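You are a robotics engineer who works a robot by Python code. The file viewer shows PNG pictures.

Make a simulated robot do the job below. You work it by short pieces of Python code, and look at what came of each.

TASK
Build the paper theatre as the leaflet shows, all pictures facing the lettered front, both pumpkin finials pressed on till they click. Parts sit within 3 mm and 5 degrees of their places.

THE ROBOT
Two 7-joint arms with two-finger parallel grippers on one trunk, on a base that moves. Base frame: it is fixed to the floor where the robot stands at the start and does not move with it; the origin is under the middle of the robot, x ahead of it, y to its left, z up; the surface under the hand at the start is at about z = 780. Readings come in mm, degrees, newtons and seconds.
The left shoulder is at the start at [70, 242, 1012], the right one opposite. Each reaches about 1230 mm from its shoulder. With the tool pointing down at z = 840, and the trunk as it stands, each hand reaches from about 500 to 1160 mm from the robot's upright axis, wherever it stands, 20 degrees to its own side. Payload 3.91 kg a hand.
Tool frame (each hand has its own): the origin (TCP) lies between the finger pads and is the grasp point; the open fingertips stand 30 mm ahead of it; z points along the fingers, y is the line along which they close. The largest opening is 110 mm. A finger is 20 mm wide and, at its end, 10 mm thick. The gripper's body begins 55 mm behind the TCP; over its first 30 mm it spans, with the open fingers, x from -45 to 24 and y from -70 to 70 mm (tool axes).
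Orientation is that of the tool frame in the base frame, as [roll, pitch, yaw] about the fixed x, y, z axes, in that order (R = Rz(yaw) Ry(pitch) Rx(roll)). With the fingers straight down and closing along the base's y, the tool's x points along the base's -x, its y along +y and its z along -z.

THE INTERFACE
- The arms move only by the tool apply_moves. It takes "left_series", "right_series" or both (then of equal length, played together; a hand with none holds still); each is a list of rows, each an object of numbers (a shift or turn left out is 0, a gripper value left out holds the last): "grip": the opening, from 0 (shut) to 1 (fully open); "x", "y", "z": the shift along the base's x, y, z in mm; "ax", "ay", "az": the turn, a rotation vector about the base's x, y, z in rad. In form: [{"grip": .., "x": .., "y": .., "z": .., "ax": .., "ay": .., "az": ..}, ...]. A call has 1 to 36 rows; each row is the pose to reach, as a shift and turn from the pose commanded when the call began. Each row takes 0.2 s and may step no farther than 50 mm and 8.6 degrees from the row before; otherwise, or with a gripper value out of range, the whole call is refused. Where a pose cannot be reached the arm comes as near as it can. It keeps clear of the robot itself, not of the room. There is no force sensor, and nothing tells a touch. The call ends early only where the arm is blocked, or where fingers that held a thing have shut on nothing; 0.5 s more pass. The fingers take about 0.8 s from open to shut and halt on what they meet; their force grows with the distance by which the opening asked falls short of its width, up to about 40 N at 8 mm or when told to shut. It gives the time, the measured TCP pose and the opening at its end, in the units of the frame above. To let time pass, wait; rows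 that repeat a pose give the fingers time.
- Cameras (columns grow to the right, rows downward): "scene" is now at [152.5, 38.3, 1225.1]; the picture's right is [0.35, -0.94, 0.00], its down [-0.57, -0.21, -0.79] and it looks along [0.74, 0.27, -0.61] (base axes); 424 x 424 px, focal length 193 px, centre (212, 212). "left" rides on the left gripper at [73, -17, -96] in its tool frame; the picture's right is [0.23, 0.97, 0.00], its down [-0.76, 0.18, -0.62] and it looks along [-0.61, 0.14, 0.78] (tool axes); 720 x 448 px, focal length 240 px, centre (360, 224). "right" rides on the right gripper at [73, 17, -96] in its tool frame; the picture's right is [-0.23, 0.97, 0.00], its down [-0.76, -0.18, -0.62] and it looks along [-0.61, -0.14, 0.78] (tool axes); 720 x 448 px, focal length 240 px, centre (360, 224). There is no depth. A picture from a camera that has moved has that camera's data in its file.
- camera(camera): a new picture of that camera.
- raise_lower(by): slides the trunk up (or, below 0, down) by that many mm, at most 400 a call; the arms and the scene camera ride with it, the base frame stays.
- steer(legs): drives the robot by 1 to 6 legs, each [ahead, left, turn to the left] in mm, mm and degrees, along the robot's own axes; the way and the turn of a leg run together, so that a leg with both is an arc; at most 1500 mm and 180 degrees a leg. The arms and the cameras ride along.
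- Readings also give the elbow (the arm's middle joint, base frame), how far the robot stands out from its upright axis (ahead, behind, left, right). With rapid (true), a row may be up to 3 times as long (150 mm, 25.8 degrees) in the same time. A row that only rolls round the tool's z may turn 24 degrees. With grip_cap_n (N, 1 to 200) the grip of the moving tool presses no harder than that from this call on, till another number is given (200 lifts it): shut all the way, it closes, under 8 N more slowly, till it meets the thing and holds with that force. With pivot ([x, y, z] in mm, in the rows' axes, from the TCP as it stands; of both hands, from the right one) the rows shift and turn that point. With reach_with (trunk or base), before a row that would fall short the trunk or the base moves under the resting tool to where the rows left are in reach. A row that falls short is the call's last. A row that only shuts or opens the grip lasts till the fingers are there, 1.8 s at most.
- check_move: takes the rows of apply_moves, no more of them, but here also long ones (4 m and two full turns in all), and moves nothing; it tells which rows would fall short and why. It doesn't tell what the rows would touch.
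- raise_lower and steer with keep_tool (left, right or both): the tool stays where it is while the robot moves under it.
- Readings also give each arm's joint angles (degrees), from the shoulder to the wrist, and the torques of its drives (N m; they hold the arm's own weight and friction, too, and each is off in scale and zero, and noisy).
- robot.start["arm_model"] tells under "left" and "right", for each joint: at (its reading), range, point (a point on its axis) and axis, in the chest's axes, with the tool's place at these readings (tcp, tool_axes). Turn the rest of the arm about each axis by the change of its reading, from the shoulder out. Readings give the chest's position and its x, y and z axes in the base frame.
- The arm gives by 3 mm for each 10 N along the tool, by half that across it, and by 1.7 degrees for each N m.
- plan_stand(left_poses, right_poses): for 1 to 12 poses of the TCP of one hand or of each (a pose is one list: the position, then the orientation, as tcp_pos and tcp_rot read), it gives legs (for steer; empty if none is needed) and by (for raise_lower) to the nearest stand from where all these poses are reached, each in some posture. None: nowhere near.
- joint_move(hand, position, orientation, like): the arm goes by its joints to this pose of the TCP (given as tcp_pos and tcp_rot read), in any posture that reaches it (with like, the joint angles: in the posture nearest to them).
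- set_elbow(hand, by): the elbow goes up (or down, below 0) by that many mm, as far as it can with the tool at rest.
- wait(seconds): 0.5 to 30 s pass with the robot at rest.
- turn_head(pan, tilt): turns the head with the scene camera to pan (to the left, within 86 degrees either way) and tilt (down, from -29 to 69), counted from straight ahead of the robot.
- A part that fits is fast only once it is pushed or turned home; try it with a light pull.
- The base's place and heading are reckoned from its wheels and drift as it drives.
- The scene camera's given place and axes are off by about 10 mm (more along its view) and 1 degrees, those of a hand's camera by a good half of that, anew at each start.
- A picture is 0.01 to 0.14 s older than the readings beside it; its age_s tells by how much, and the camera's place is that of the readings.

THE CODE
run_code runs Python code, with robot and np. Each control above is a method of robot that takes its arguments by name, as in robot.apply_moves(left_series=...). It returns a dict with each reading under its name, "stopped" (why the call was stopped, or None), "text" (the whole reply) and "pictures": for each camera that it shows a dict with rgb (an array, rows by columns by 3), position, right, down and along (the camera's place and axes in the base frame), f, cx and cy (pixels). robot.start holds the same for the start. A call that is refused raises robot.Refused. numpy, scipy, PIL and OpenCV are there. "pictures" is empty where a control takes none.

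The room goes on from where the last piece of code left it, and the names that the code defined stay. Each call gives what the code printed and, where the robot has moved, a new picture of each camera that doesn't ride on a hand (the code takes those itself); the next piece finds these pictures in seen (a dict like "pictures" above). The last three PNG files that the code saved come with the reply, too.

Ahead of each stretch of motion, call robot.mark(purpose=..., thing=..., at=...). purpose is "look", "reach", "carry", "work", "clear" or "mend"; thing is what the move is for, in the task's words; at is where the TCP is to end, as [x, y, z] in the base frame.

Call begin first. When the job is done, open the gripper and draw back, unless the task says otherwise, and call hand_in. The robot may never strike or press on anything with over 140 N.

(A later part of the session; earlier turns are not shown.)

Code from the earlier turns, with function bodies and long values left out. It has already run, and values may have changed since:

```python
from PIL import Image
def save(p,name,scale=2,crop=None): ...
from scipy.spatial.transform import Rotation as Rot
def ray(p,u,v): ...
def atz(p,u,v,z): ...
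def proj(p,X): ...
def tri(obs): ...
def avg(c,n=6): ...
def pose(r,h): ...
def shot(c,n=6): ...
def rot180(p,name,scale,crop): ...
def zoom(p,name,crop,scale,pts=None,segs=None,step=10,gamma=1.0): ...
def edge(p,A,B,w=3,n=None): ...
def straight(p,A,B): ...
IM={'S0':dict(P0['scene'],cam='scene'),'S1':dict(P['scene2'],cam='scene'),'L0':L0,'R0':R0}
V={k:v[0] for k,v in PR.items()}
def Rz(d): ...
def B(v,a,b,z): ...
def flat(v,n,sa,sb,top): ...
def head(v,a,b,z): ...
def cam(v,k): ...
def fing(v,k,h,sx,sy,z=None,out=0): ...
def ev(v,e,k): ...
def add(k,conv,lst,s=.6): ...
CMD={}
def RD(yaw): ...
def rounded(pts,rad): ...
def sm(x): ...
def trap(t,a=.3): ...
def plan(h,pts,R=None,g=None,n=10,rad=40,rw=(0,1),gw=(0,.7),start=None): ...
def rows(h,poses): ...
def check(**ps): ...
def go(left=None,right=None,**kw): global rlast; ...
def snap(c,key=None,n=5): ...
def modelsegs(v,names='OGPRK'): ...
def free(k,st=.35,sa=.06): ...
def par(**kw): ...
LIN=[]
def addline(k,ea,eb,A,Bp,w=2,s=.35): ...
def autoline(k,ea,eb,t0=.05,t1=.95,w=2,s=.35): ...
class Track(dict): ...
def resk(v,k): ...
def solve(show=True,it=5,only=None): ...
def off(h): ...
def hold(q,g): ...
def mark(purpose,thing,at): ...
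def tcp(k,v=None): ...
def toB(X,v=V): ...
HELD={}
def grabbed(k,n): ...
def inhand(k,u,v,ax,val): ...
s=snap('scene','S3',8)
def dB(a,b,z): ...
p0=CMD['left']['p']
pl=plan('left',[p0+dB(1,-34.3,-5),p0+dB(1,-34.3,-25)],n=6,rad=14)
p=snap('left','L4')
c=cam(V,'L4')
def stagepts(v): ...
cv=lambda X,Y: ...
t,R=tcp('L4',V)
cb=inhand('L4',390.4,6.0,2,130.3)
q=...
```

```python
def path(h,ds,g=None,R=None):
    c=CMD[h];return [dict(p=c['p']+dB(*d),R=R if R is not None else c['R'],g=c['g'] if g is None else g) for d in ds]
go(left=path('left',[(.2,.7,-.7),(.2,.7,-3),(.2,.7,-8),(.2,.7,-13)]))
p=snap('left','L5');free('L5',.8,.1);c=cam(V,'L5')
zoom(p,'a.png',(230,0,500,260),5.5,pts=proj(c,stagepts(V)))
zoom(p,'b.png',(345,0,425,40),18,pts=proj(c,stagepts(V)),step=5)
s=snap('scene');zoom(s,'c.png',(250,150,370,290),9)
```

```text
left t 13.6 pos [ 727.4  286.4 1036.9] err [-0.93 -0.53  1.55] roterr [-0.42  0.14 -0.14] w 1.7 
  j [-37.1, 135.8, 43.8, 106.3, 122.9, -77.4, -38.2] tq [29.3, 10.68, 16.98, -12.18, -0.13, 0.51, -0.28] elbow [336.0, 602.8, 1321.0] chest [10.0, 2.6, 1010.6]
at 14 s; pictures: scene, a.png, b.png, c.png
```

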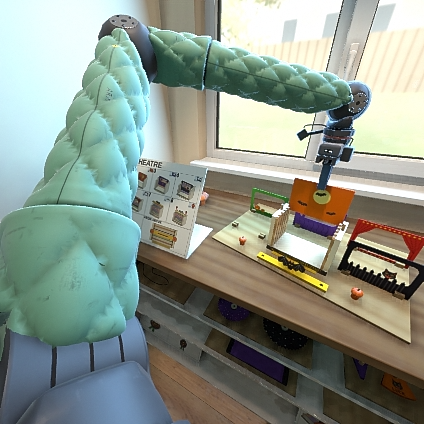

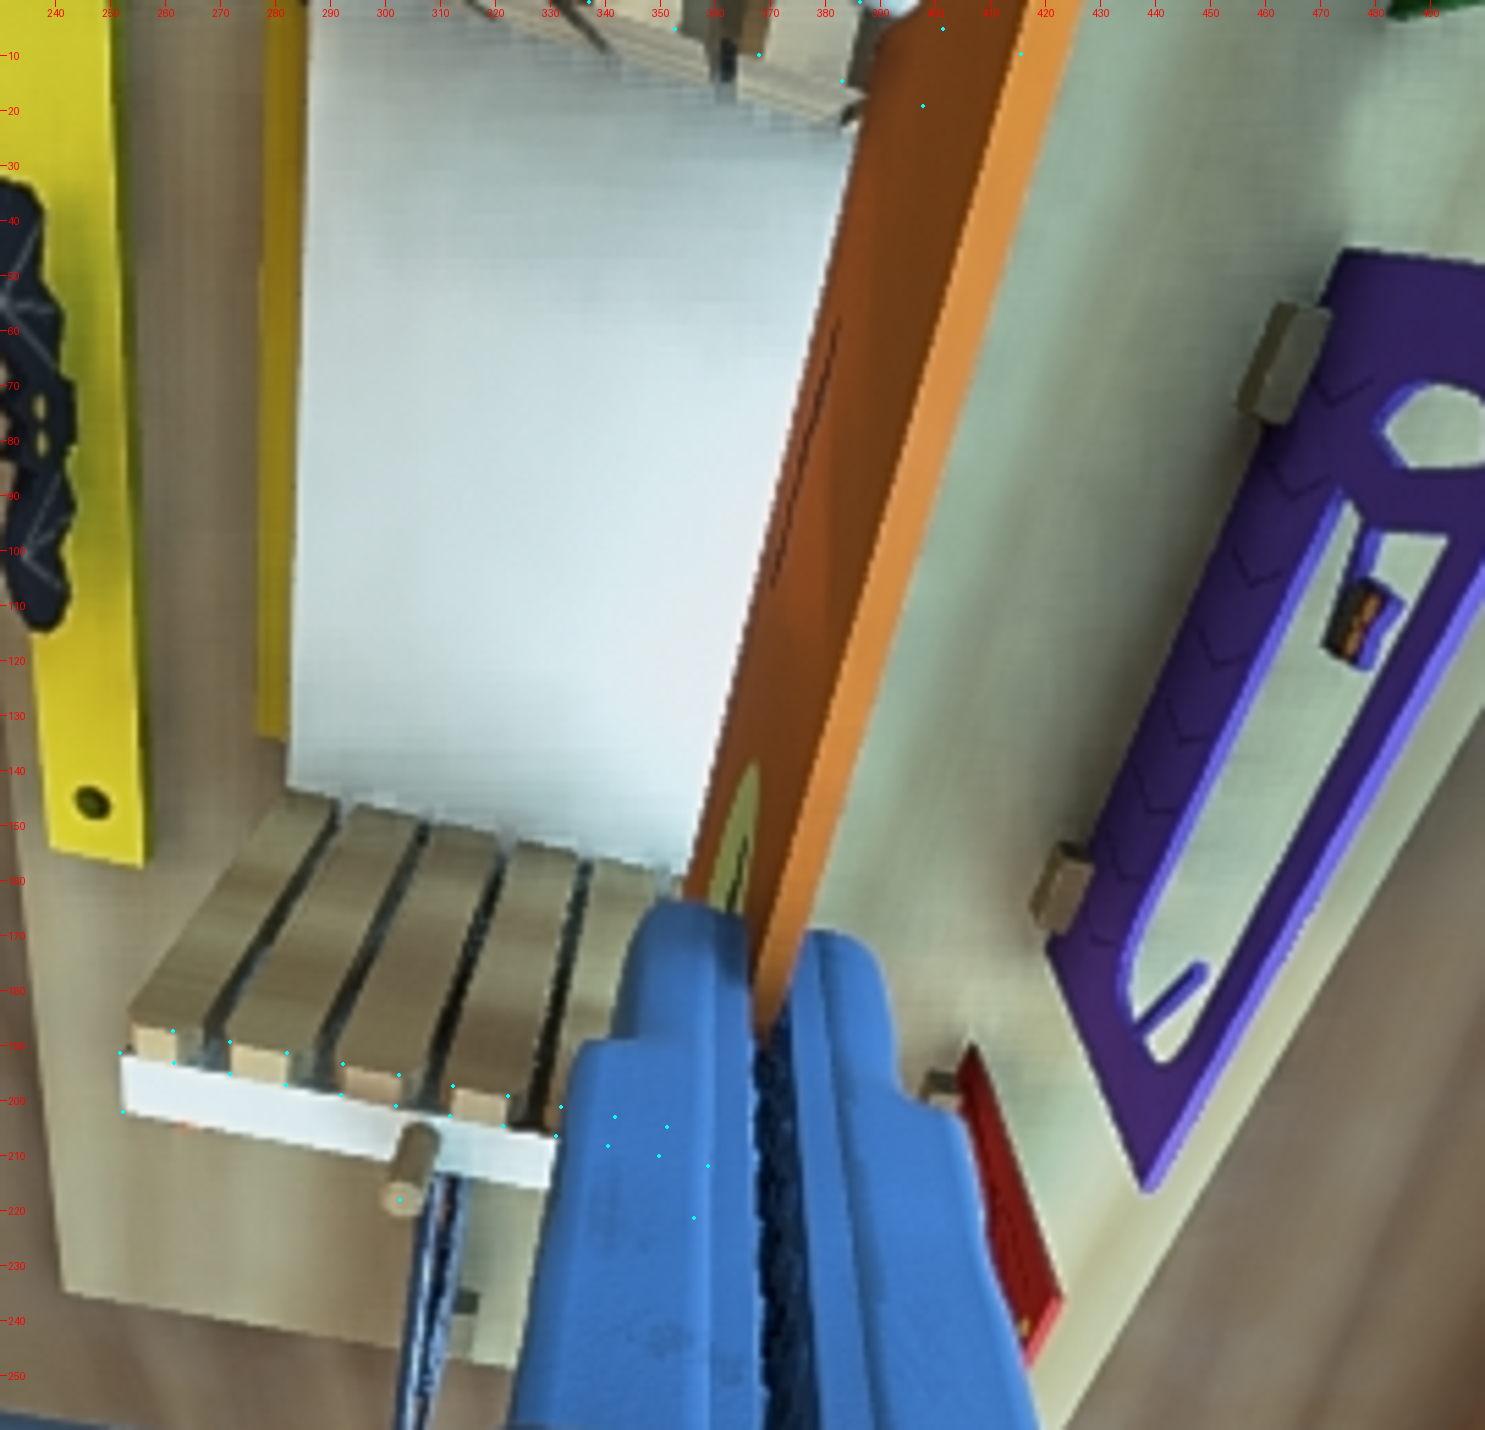

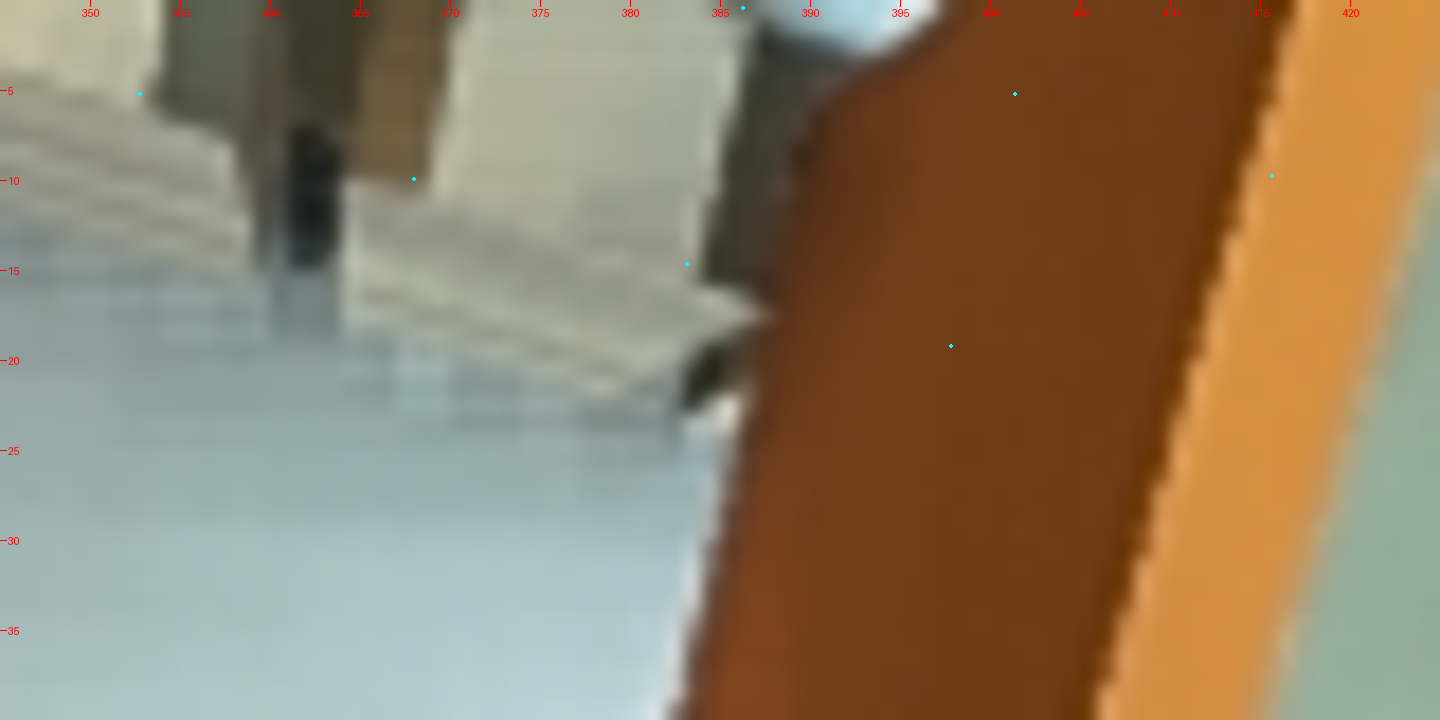

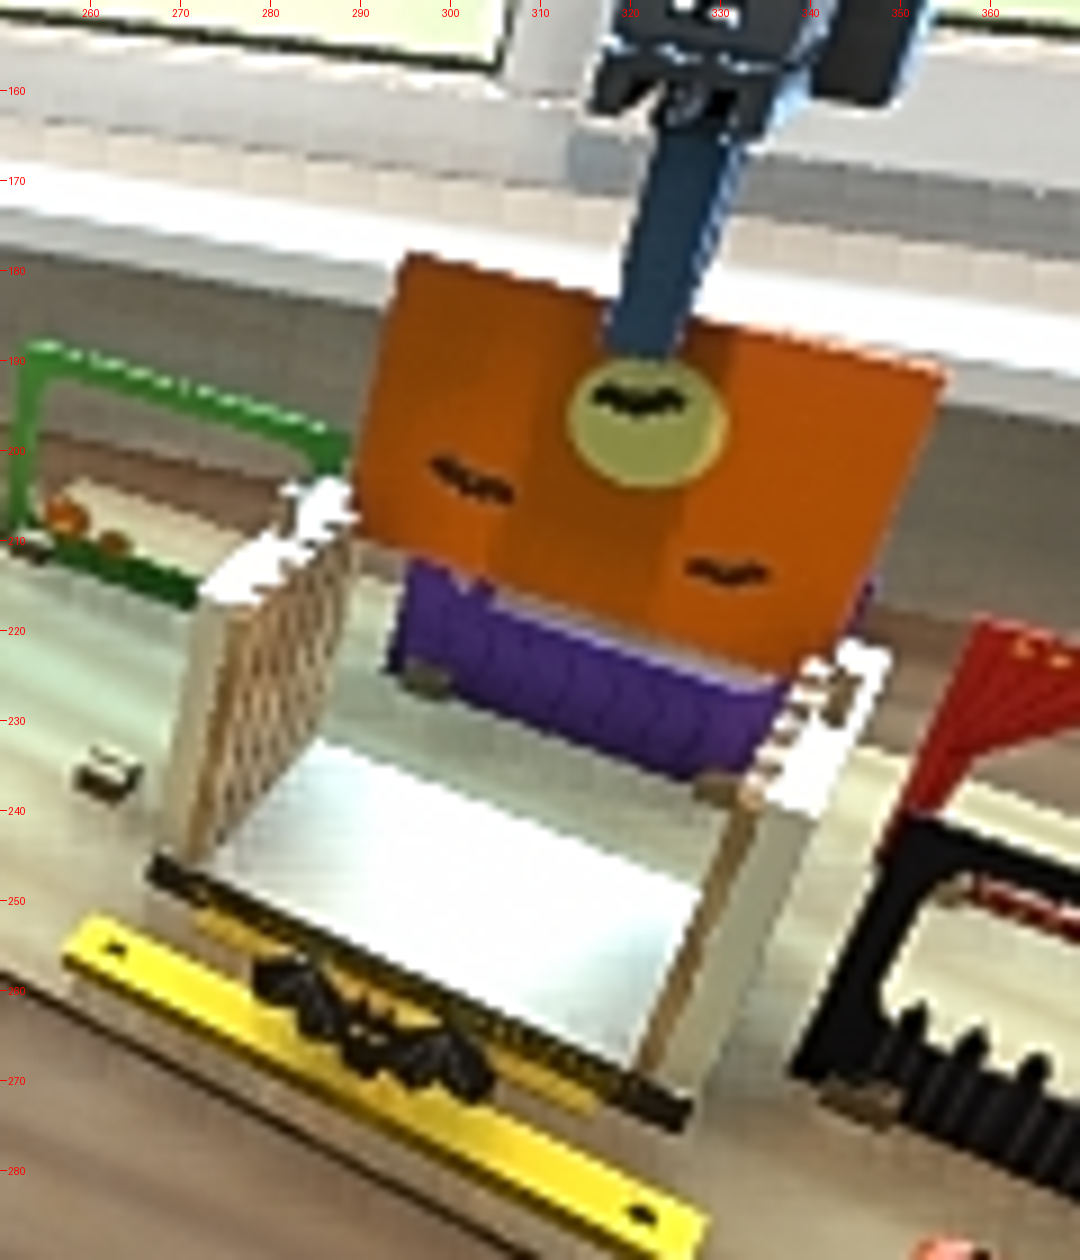

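```python
def onB(k,u,v,ax,val):
    o,d=ray(cam(V,k),u,v);o=toB(o);d=Rz(V['yaw']).T@d
    return (o+d*(val-o[ax])/d[ax]).round(2)
print(onB('L2',220+575/7,100+835/7,1,V['SW']),onB('L2',220+740/7,100+864/7,1,V['SW']),onB('L1',230+1100/7,90+835/7,1,V['SW']),onB('R0',720-827/4.5,200-800/4.5,1,-V['SW']))
print(onB('L4',230+303/5.5,762/5.5,1,-V['RI']),onB('L4',230+303/5.5,762/5.5,0,-V['SD']))
# finger outline in the tool frame
for X,Y in((887,470),(880,520),(868,615),(812,628),(1150,490),(1190,530),(1212,680),(1290,725)):
    print(inhand('L2',220+X/7,100+Y/7,0,8).round(1))
print(CMD['left']['p'],toB(CMD['left']['p']))
```

```text
[-52.44  95.18  18.22] [-27.56  95.18  17.99] [44.08 95.18 17.25] [ 46.56 -95.18  19.2 ]
[-54.56 -75.13  17.37] [-54.76 -75.48  16.51]
[  8.  -11.8  31. ]
[  8.  -11.9  22.8]
[  8.  -12.    9.3]
[  8.  -15.4   6.3]
[ 8.   9.4 37.7]
[ 8.  12.2 32. ]
[ 8.  11.6 10. ]
[ 8.  16.6  6.3]
[ 728.33063671  286.92689282 1035.34562622] [ 41.27777204   1.39380784 250.31821221]
at 14 s; pictures: none, as the robot has not moved
```

```python
pl=plan('left',[CMD['left']['p']+[0,0,-104.2]],n=8)
go(left=pl)
p=snap('left','L6');free('L6',.8,.1);c=cam(V,'L6')
zoom(p,'a.png',(130,0,620,310),3.2,pts=proj(c,stagepts(V)),segs=[proj(c,q) for q in modelsegs(V,'P')[:2]])
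s=snap('scene');zoom(s,'c.png',(250,150,370,290),9)
LIN[:]=[l for l in LIN if not(l[0]=='L3' and l[1].startswith("F('P',1,1,1)"))]
solve(only=['P','X','Y','Z','yaw'])
for k in('L3','L6'):
  for A,Bp,z in(((416,3),(368,172),17.8),):
    e=edge(IM[k],A,Bp,2,4);print(e[:,:2].round(2).tolist())
```

```text
left t 15.7 pos [727.3 286.6 934.3] err [-1.03 -0.33  3.15] roterr [-0.42  0.14 -0.04] w 1.7 
  j [-42.7, 135.6, 40.5, 110.0, 117.2, -69.0, -35.5] tq [28.11, 8.58, 17.28, -10.26, -0.02, 0.5, -0.35] elbow [363.9, 602.7, 1289.0] chest [8.6, 1.2, 1011.8]
X=687.50±0.4 Y=279.56±0.4 Z=785.24±1.3 yaw=8.35±0.1 PB=88.25±0.2 PH=152.53±0.6 Pa=151.00±0.4 Pb=-0.18±0.3 Py=0.11±0.2 Pl=-0.18±0.3
  out L0 B(-SD,SW,0) [ 1.3 -0.8]
  out S0 F('O',-1,-1,0) [1.3 0.5]
rms 0.4854951708183117
[[416.11, 3.03], [400.32, 59.43], [384.53, 115.82], [368.68, 172.19]]
[[415.87, 2.96], [400.22, 59.4], [384.46, 115.8], [368.66, 172.19]]
at 16 s; pictures: scene, a.png, c.png
```

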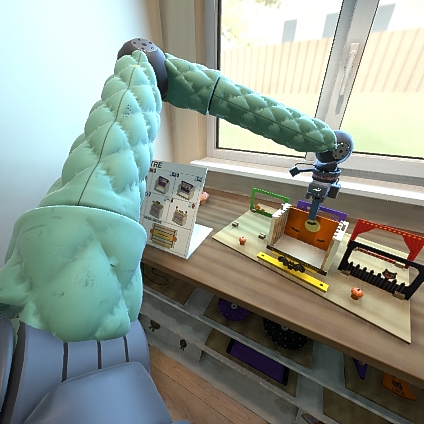

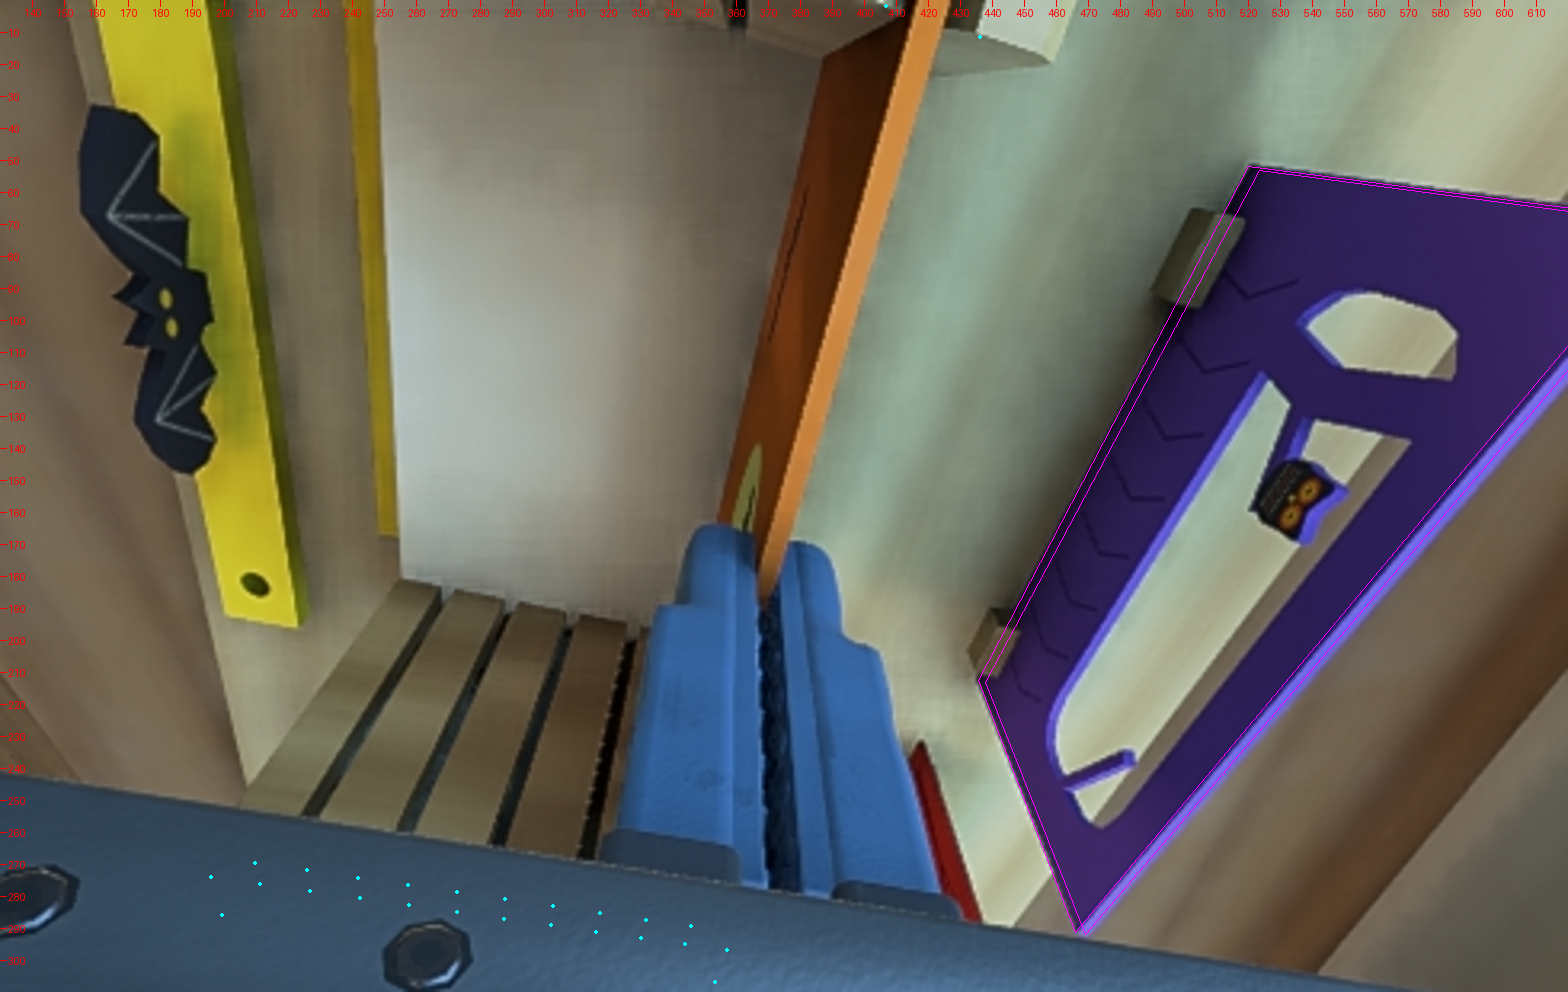

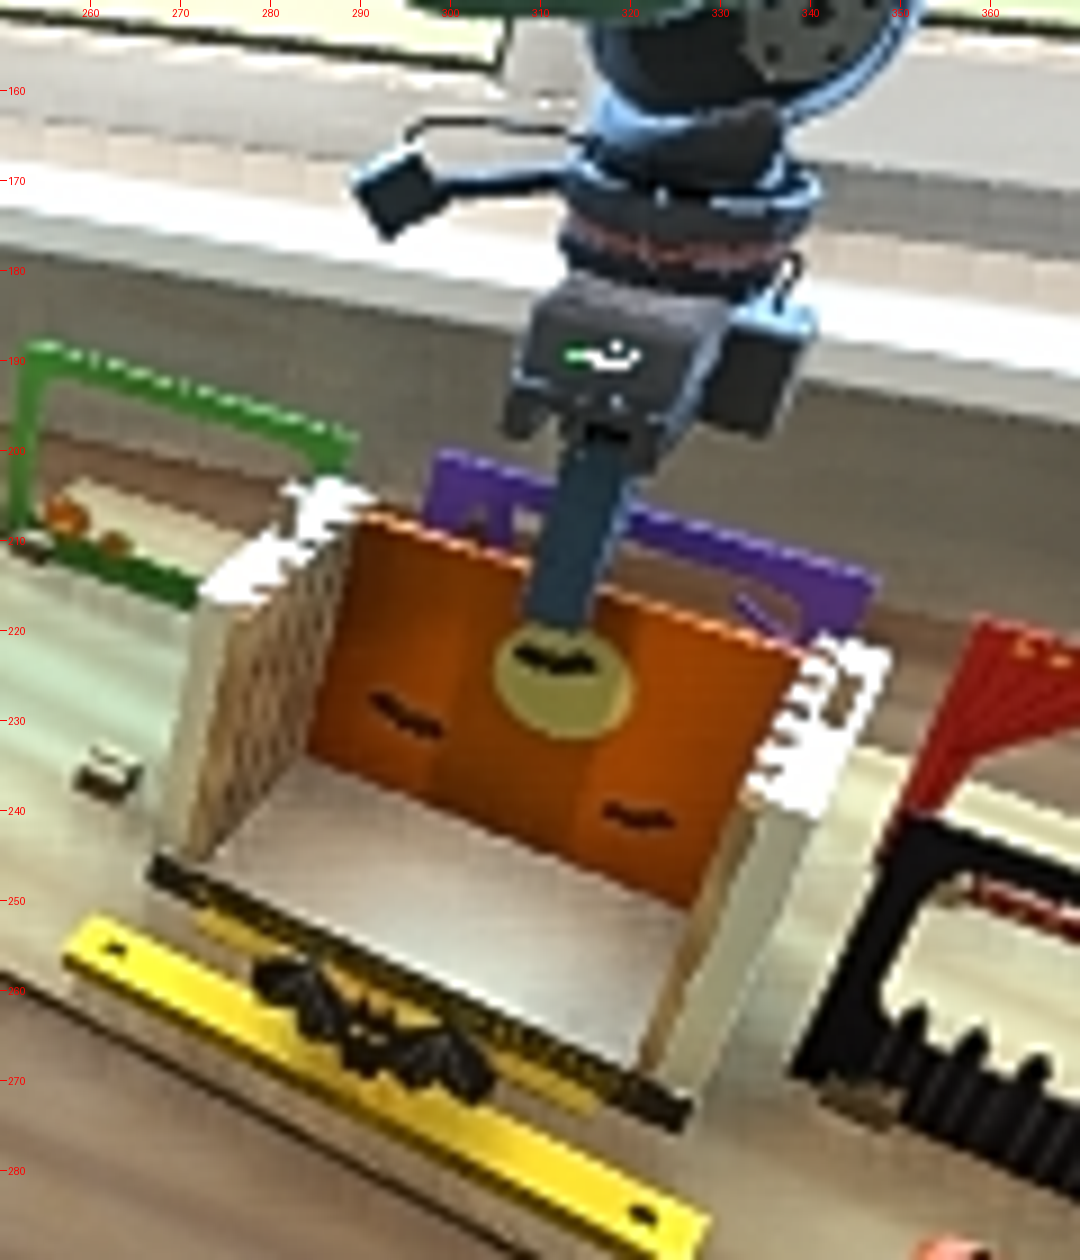

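```python
SEAT=CMD['left']['p'].copy();print(toB(SEAT))
ZG=913.35
tg=B(V,V['Pa']+.7,V['Pb']+3.2,0);tg[2]=ZG
mark('clear','orange moon flat',SEAT+[0,0,30])
go(left=hold([CMD['left']],.18))
mark('reach','purple owl flat',tg)
pl=plan('left',[SEAT+[0,0,36],np.r_[tg[:2],SEAT[2]+34],tg],n=11,rad=[17,28])
for q in pl: print((toB(q['p'])-[0,0,27]).round(),end=' ')
go(left=pl+hold(pl,0))
p=snap('left','L7');free('L7',.8,.1);c=cam(V,'L7')
zoom(p,'a.png',(0,0,720,330),2.2,segs=[proj(c,q) for q in modelsegs(V,'PRK')],step=20)
```

```text
[ 41.4701126    1.36391204 145.90956973]
left t 16.2 pos [727.5 284.6 932.8] err [-0.83 -2.33  1.65] roterr [-0.44  0.24 -0.04] w 19.9 
  j [-42.8, 135.6, 40.5, 109.9, 117.2, -69.0, -35.6] tq [31.33, 8.98, 18.02, -9.67, -0.24, 0.48, -0.25] elbow [365.0, 603.4, 1288.1] chest [8.8, 1.1, 1011.7]
[ 41.   1. 122.] [ 41.   1. 133.] [ 45.   1. 150.] [ 67.   2. 154.] [ 91.   2. 154.] [114.   2. 154.] [138.   3. 151.] [151.   3. 133.] [152.   3. 115.] [152.   3. 105.] [152.   3. 101.] left t 20.5 pos [835.9 303.4 915.7] err [-1.25 -1.17  2.35] roterr [-0.1  -0.01 -0.04] w 1.9 
  j [-50.7, 141.0, 42.3, 94.3, 119.4, -69.6, -44.4] tq [35.73, 7.0, 17.42, -11.4, 0.02, 0.44, -0.24] elbow [423.7, 564.5, 1266.2] chest [10.1, 2.4, 1010.9]
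at 20 s; pictures: scene, a.png
```

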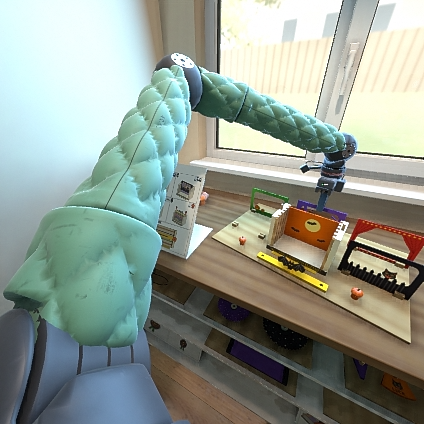

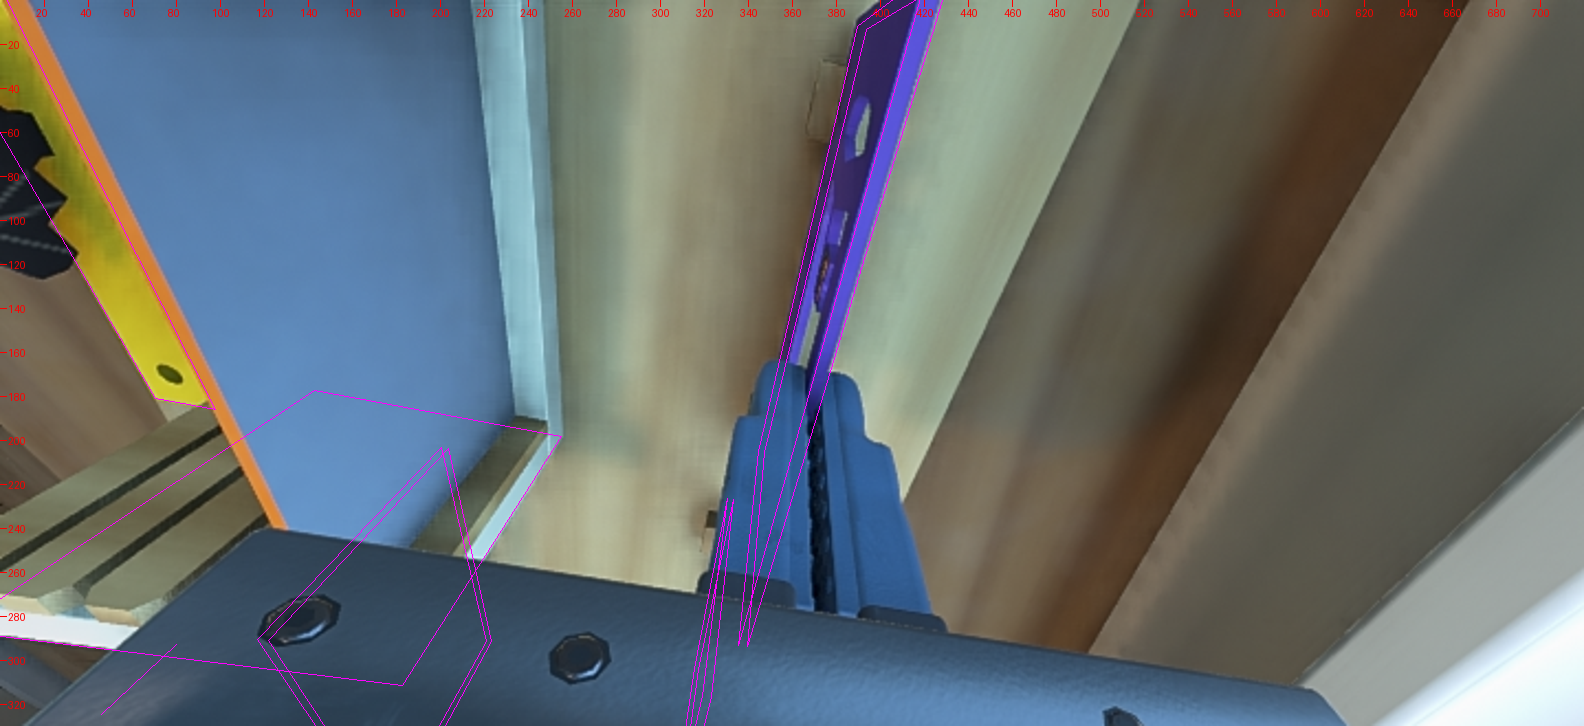

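```python
def side(*items,name='a.png',crop=(370,0,430,30),scale=14,gamma=1):
    ims=[]
    for p in items:
        zoom(p,'/tmp/t.png',crop,scale,step=5,gamma=gamma);ims.append(Image.open('/tmp/t.png').copy())
    W=sum(i.width for i in ims);o=Image.new('RGB',(W,ims[0].height));x=0
    for i in ims: o.paste(i,(x,0));x+=i.width
    o.save(name)
side(IM['L3'],IM['L7'],gamma=.7)
def fitline(p,A,Bp,w=2,n=None):
    e=edge(p,A,Bp,w,n)[:,:2]
    m=np.ones(len(e),bool)
    for i in range(4):
        c=e[m].mean(0);u=np.linalg.svd(e[m]-c)[2];d=abs((e-c)@u[1]);m=d<=max(.25,2*np.median(d))
    return np.r_[u[1],-u[1]@c]
def isect(a,b): q=np.cross(a,b);return q[:2]/q[2]
for k,sA,sB in(('L3',(392.5,4.2),(395.5,1.8)),('L7',(392,7),(398,2))):
    q=isect(fitline(IM[k],(388,14),(371,88)),fitline(IM[k],sA,sB,1.5,5));print(k,q,inhand(k,*q,2,130.3))
print(onB('L7',50/2.2,50/2.2,0,41.7),onB('L7',250/2.2,455/2.2,0,41.7))
```

```text
L3 [390.3148948    6.10109065] [ 81.74613757  -1.49773527 130.3       ]
L7 [389.98343658   8.43746509] [ 80.58874116  -1.33539609 130.3       ]
[ 41.7   46.77 131.  ] [ 41.7  -16.48 131.04]
at 20 s; pictures: t.png, a.png
```

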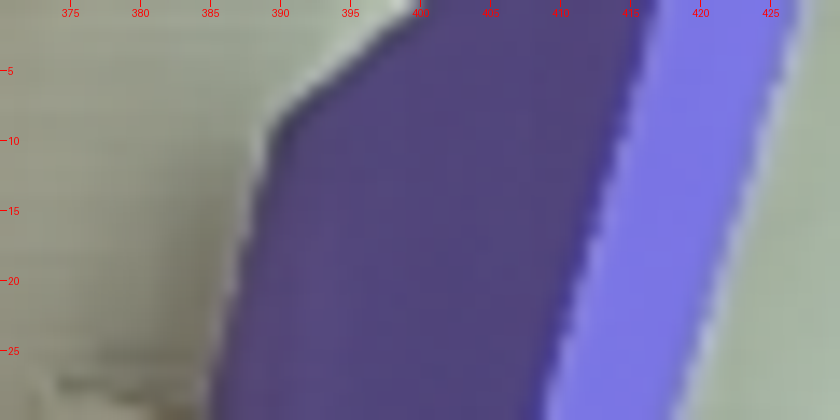

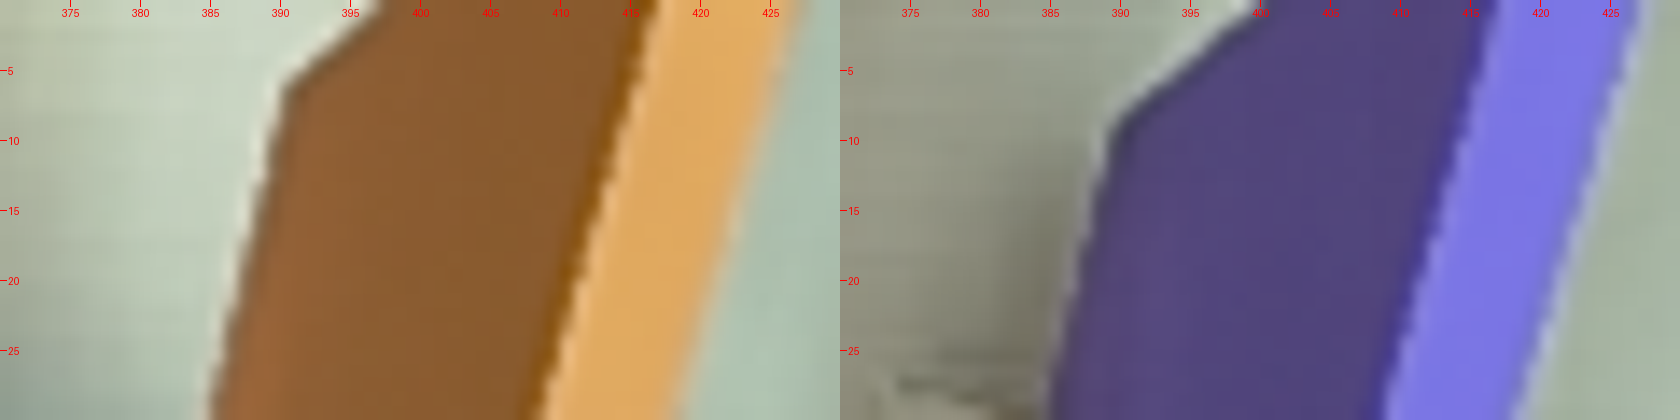

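```python
ZH=1048.6
def absz(p,z): return np.r_[p[:2],z]
p0=CMD['left']['p'];tg=absz(B(V,21.3,2.55,0),ZH)
pl=plan('left',[absz(p0,ZH+26),absz(tg,ZH+26),tg],n=15,rad=[55,18])
for q in pl: print((toB(q['p'])-[0,0,128]).round(),end=' ')
mark('carry','purple owl flat',absz(tg,SEAT[2]))
go(left=pl)
p=snap('left','L8');free('L8',.8,.1);c=cam(V,'L8')
zoom(p,'a.png',(230,0,500,260),5.5,pts=proj(c,stagepts(V)))
zoom(p,'b.png',(345,0,425,40),18,pts=proj(c,stagepts(V)),step=5)
```

```text
[152.   3.   3.] [152.   3.  12.] [152.   3.  28.] [152.   3.  49.] [152.   3.  76.] [152.   3. 104.] [148.   3. 131.] [132.   3. 153.] [106.   3. 161.] [ 78.   3. 161.] [ 51.   3. 161.] [ 30.   3. 160.] [ 22.   3. 148.] [ 21.   3. 138.] [ 21.   3. 135.] left t 24.0 pos [ 707.9  285.2 1049.7] err [-0.3   0.03  1.1 ] roterr [-0.    0.   -0.04] w 1.9 
  j [-37.7, 133.2, 47.9, 108.4, 121.3, -80.8, -35.5] tq [28.48, 10.07, 18.47, -11.57, -0.26, 0.39, -0.34] elbow [329.3, 619.4, 1306.6] chest [10.3, 2.5, 1011.4]
at 24 s; pictures: scene, a.png, b.png
```

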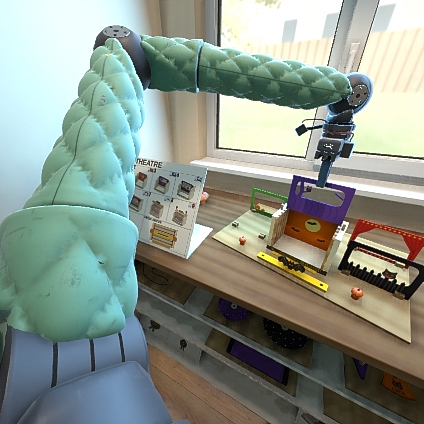

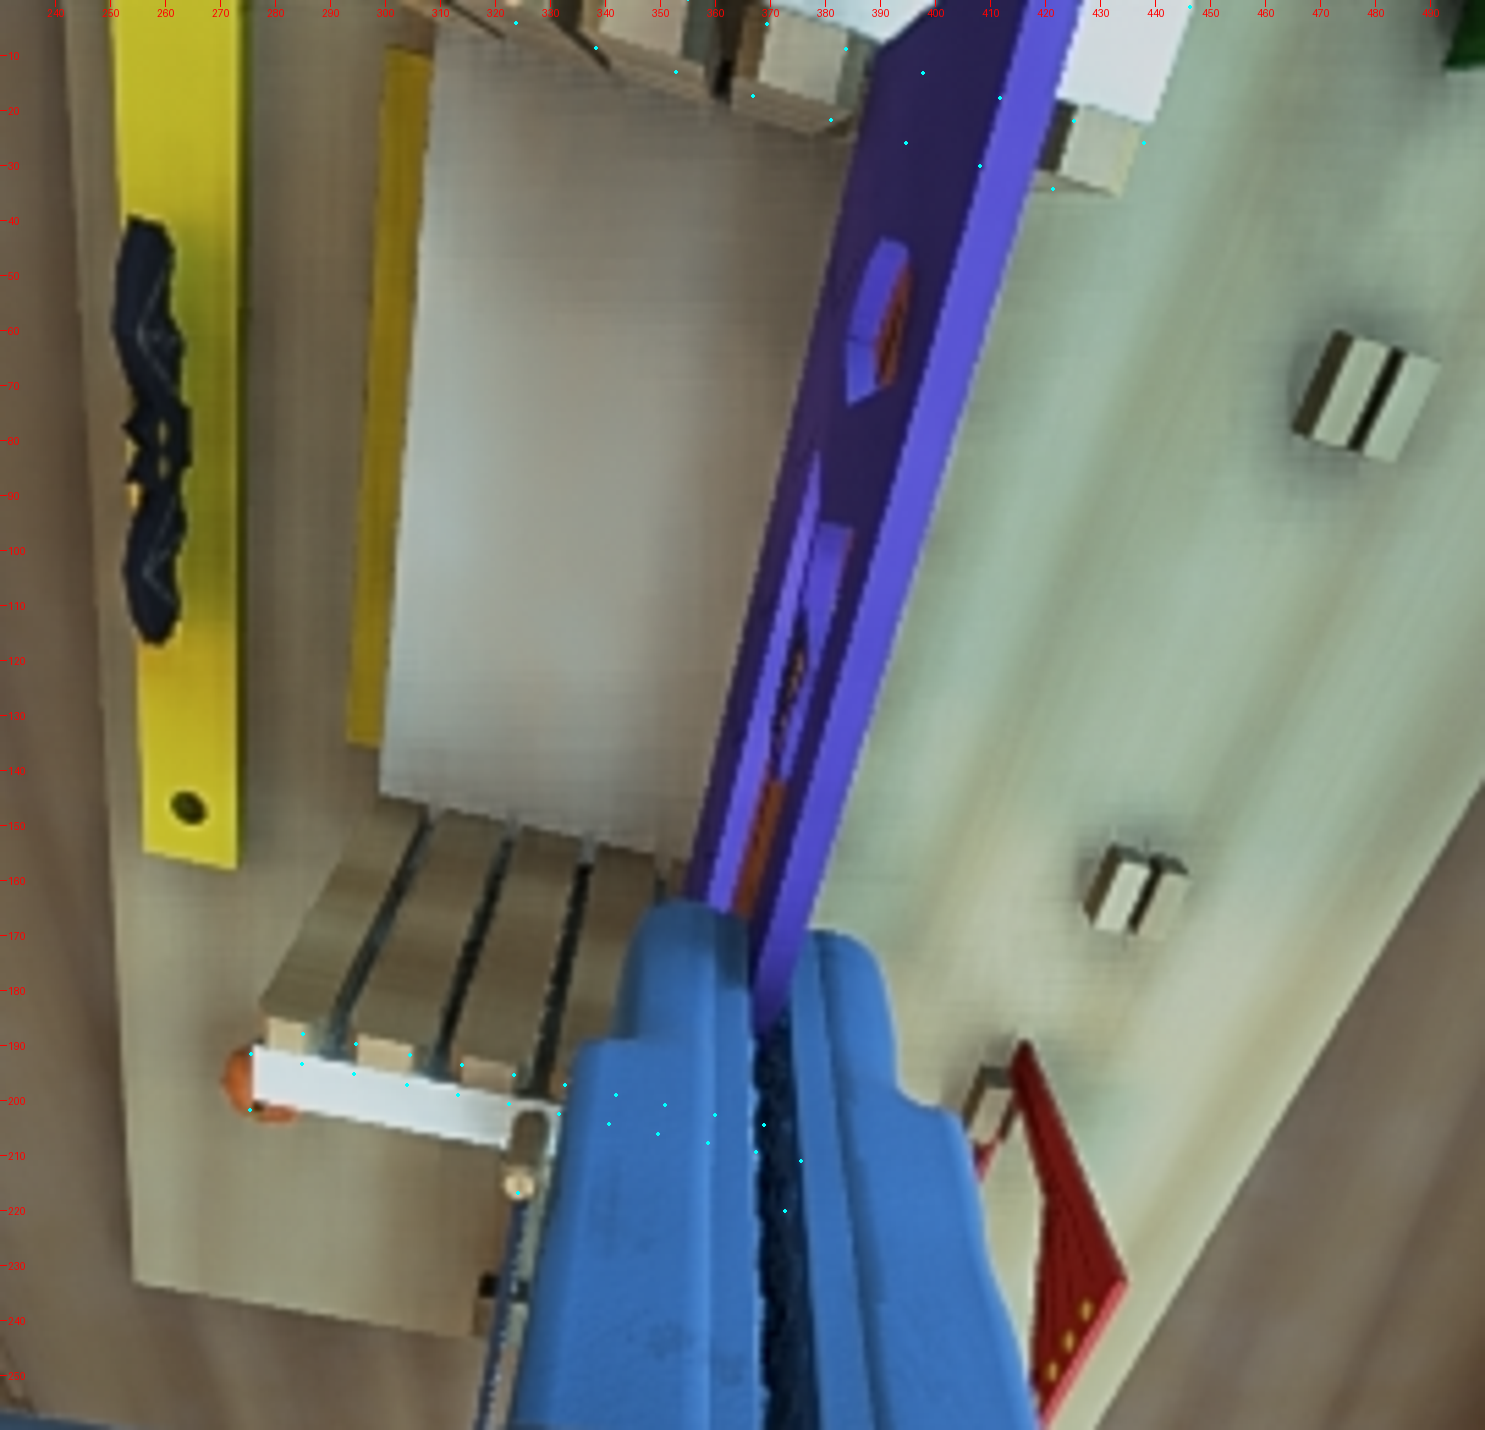

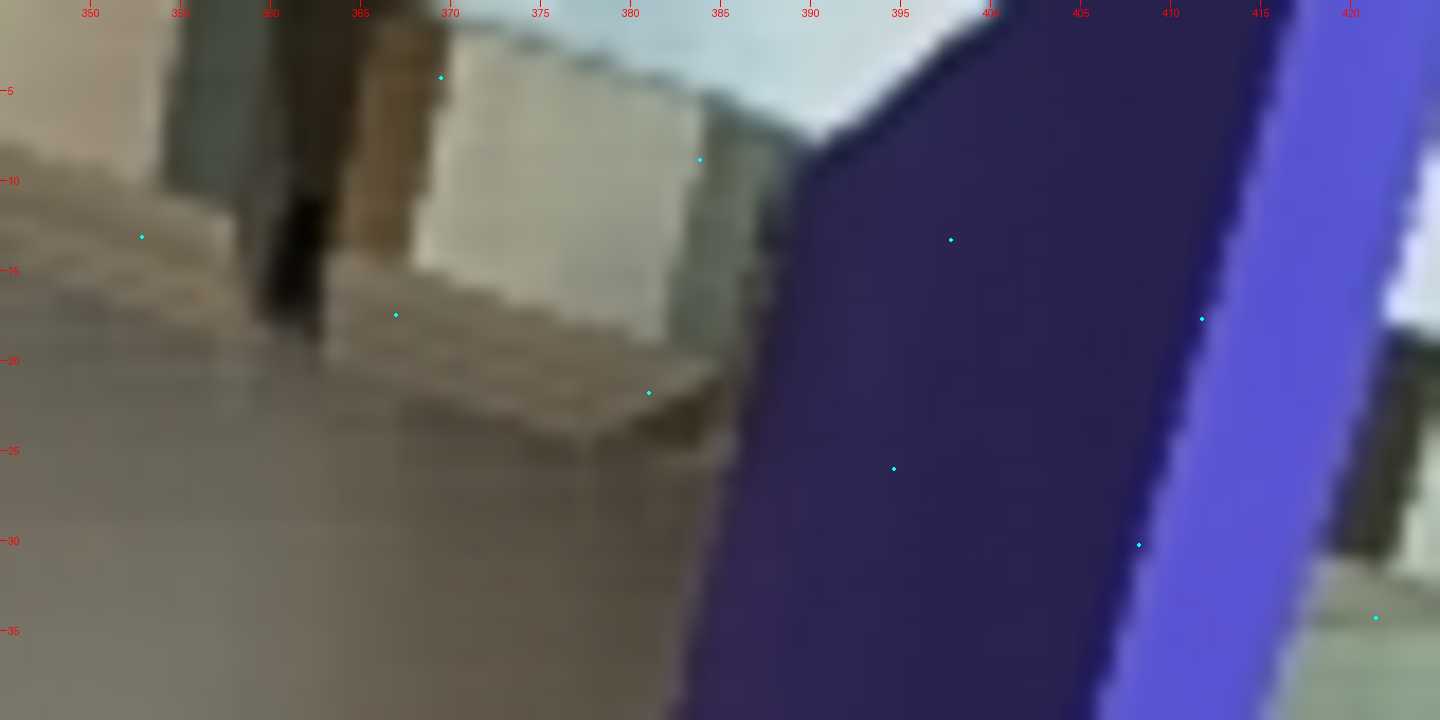

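```python
cv=lambda X,Y:(230+X/5.5,Y/5.5)
add('L8',cv,[("B(-SD,-SW,SH)",252,1102),("B(-SD,-WI,SH)",253,1045),("B(0,-PB,PH)",519,1185),("H(0,-PB,HT)",189,807),("H(-HW,-HL,HT)",143,851),("B(ba0,bb0,0)",133,1281),("F('R',1,1,1)",1129,1279),
("B(-2*pit+FUN,-RI,SH)",357,1036),("B(-pit-FUN,-RI,SH)",412,1046),("B(-pit+FUN,-RI,SH)",463,1057),("B(-FUN,-RI,SH)",516,1067)],.45)
add('L8',lambda X,Y:(345+X/18,Y/18),[("B(-FUN,RI,SH)",157,187),("B(FUN,RI,SH)",410,264),("B(pit-FUN,RI,SH)",663,345),("B(pit-FUN,WI,SH)",712,100),("B(FUN,WI,SH)",453,20)],.4)
autoline('L8',"B(ba0,40,0)","B(ba0,-260,0)",.3,.95,3)
autoline('L8',"B(ba1,60,0)","B(ba1,-200,0)",.05,.95,3)
solve(only=['L8','X','Y','Z','yaw','W','F','RI','SH','pit'])
def bias(k):
    cm=IM[k]['cmd'][IM[k]['cam']];q=tcp(k,V)
    print(k,'vis-cmd',(Rz(V['yaw']).T@(q[0]-cm['p'])).round(1),(Rz(V['yaw']).T@(Rot.from_matrix(q[1])*cm['R'].inv()).as_rotvec(degrees=True)).round(2))
k='L8';t,R=tcp(k,V)
q=isect(fitline(IM[k],(385,28),(371,88)),fitline(IM[k],(392,7),(398,2),1.5,5));cb=inhand(k,*q,2,130.3);print(q,cb,toB(t+R@cb),toB(t+R@(cb-[162,0,0])))
print('wall',onB(k,388,7.0,2,V['SH']))
for k in('L4','L8'): bias(k)
```

```text
X=687.45±0.4 Y=279.51±0.4 Z=785.19±1.3 yaw=8.34±0.1 FW=162.19±0.3 FH=112.85±0.5 FT=3.15±0.2 Fz=0.23±0.4 SH=133.10±0.5 WI=82.07±0.2 RI=75.08±0.2 pit=20.06±0.1 FUN=4.97±0.1 L8_dx=0.10±0.4 L8_ax=-0.11±0.1 L8_dy=-0.89±0.5 L8_ay=0.00±0.1 L8_dz=0.44±0.4 L8_az=-0.01±0.1
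  out L0 B(-SD,SW,0) [ 1.3 -0.8]
  out S0 F('O',-1,-1,0) [1.3 0.5]
rms 0.48557742439032264
[389.41041625   9.28886559] [ 79.83784781  -1.61639536 130.3       ] [ 18.55379394  80.95863748 135.42398942] [ 18.50619688 -81.04755585 135.94286444]
wall [ 17.45  82.01 133.1 ]
L4 vis-cmd [-1.  -1.4  3. ] [-0.35  0.11 -0.09]
L8 vis-cmd [-1.2 -1.1  2.6] [-0.18 -0.01 -0.02]
at 24 s; pictures: none, as the robot has not moved
```

```python
def entered(h,k0,k1,lines):
    p=snap(h,k1);free(k1,.8,.1);d=[]
    for A,Bp in lines:
        e0=edge(IM[k0],A,Bp,2.5,7);e1=edge(p,A,Bp,2.5,7);d.append(np.median(np.linalg.norm(e0[:,:2]-e1[:,:2],axis=1)))
    t0,R0_=tcp(k0);t1,R1=tcp(k1)
    dz=(t1-t0-(IM[k1]['cmd'][h]['p']-IM[k0]['cmd'][h]['p']))[2];da=np.degrees(Rot.from_matrix(R1@R0_.T).magnitude())
    print('edge shifts',np.round(d,2),'dz',round(dz,2),'rot',round(da,2))
    return max(d)<.9 and abs(dz)<2.2 and da<.6
go(left=path('left',[(0,-.25,-1),(0,-.25,-4),(0,-.25,-9),(0,-.25,-12)]))
if entered('left','L8','L9',[((392,7),(398,2)),((416,3),(380,132))]):
    go(left=plan('left',[absz(CMD['left']['p'],SEAT[2])],n=8))
p=snap('left','L10');free('L10',.8,.1);c=cam(V,'L10')
zoom(p,'a.png',(130,0,620,310),3.2,pts=proj(c,stagepts(V)))
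s=snap('scene');zoom(s,'c.png',(250,150,424,320),7)
```

```text
left t 25.0 pos [ 706.8  284.1 1038. ] err [-1.44 -0.82  1.4 ] roterr [-0.01  0.1  -0.04] w 1.9 
  j [-38.2, 133.2, 47.4, 109.0, 120.7, -79.8, -35.2] tq [29.13, 11.03, 19.62, -11.96, -0.35, 0.62, -0.27] elbow [328.9, 616.6, 1301.6] chest [10.4, 2.7, 1011.4]
edge shifts [0.11 0.01] dz 1.52 rot 0.09
left t 27.1 pos [706.9 283.2 934. ] err [-1.34 -1.72  2.85] roterr [-0.1  -0.01 -0.04] w 1.9 
  j [-44.0, 132.7, 44.1, 112.8, 114.4, -71.6, -32.4] tq [29.26, 8.5, 18.78, -9.17, -0.32, 0.5, 0.01] elbow [356.4, 623.7, 1270.4] chest [10.4, 2.6, 1010.9]
at 27 s; pictures: scene, a.png, c.png
```

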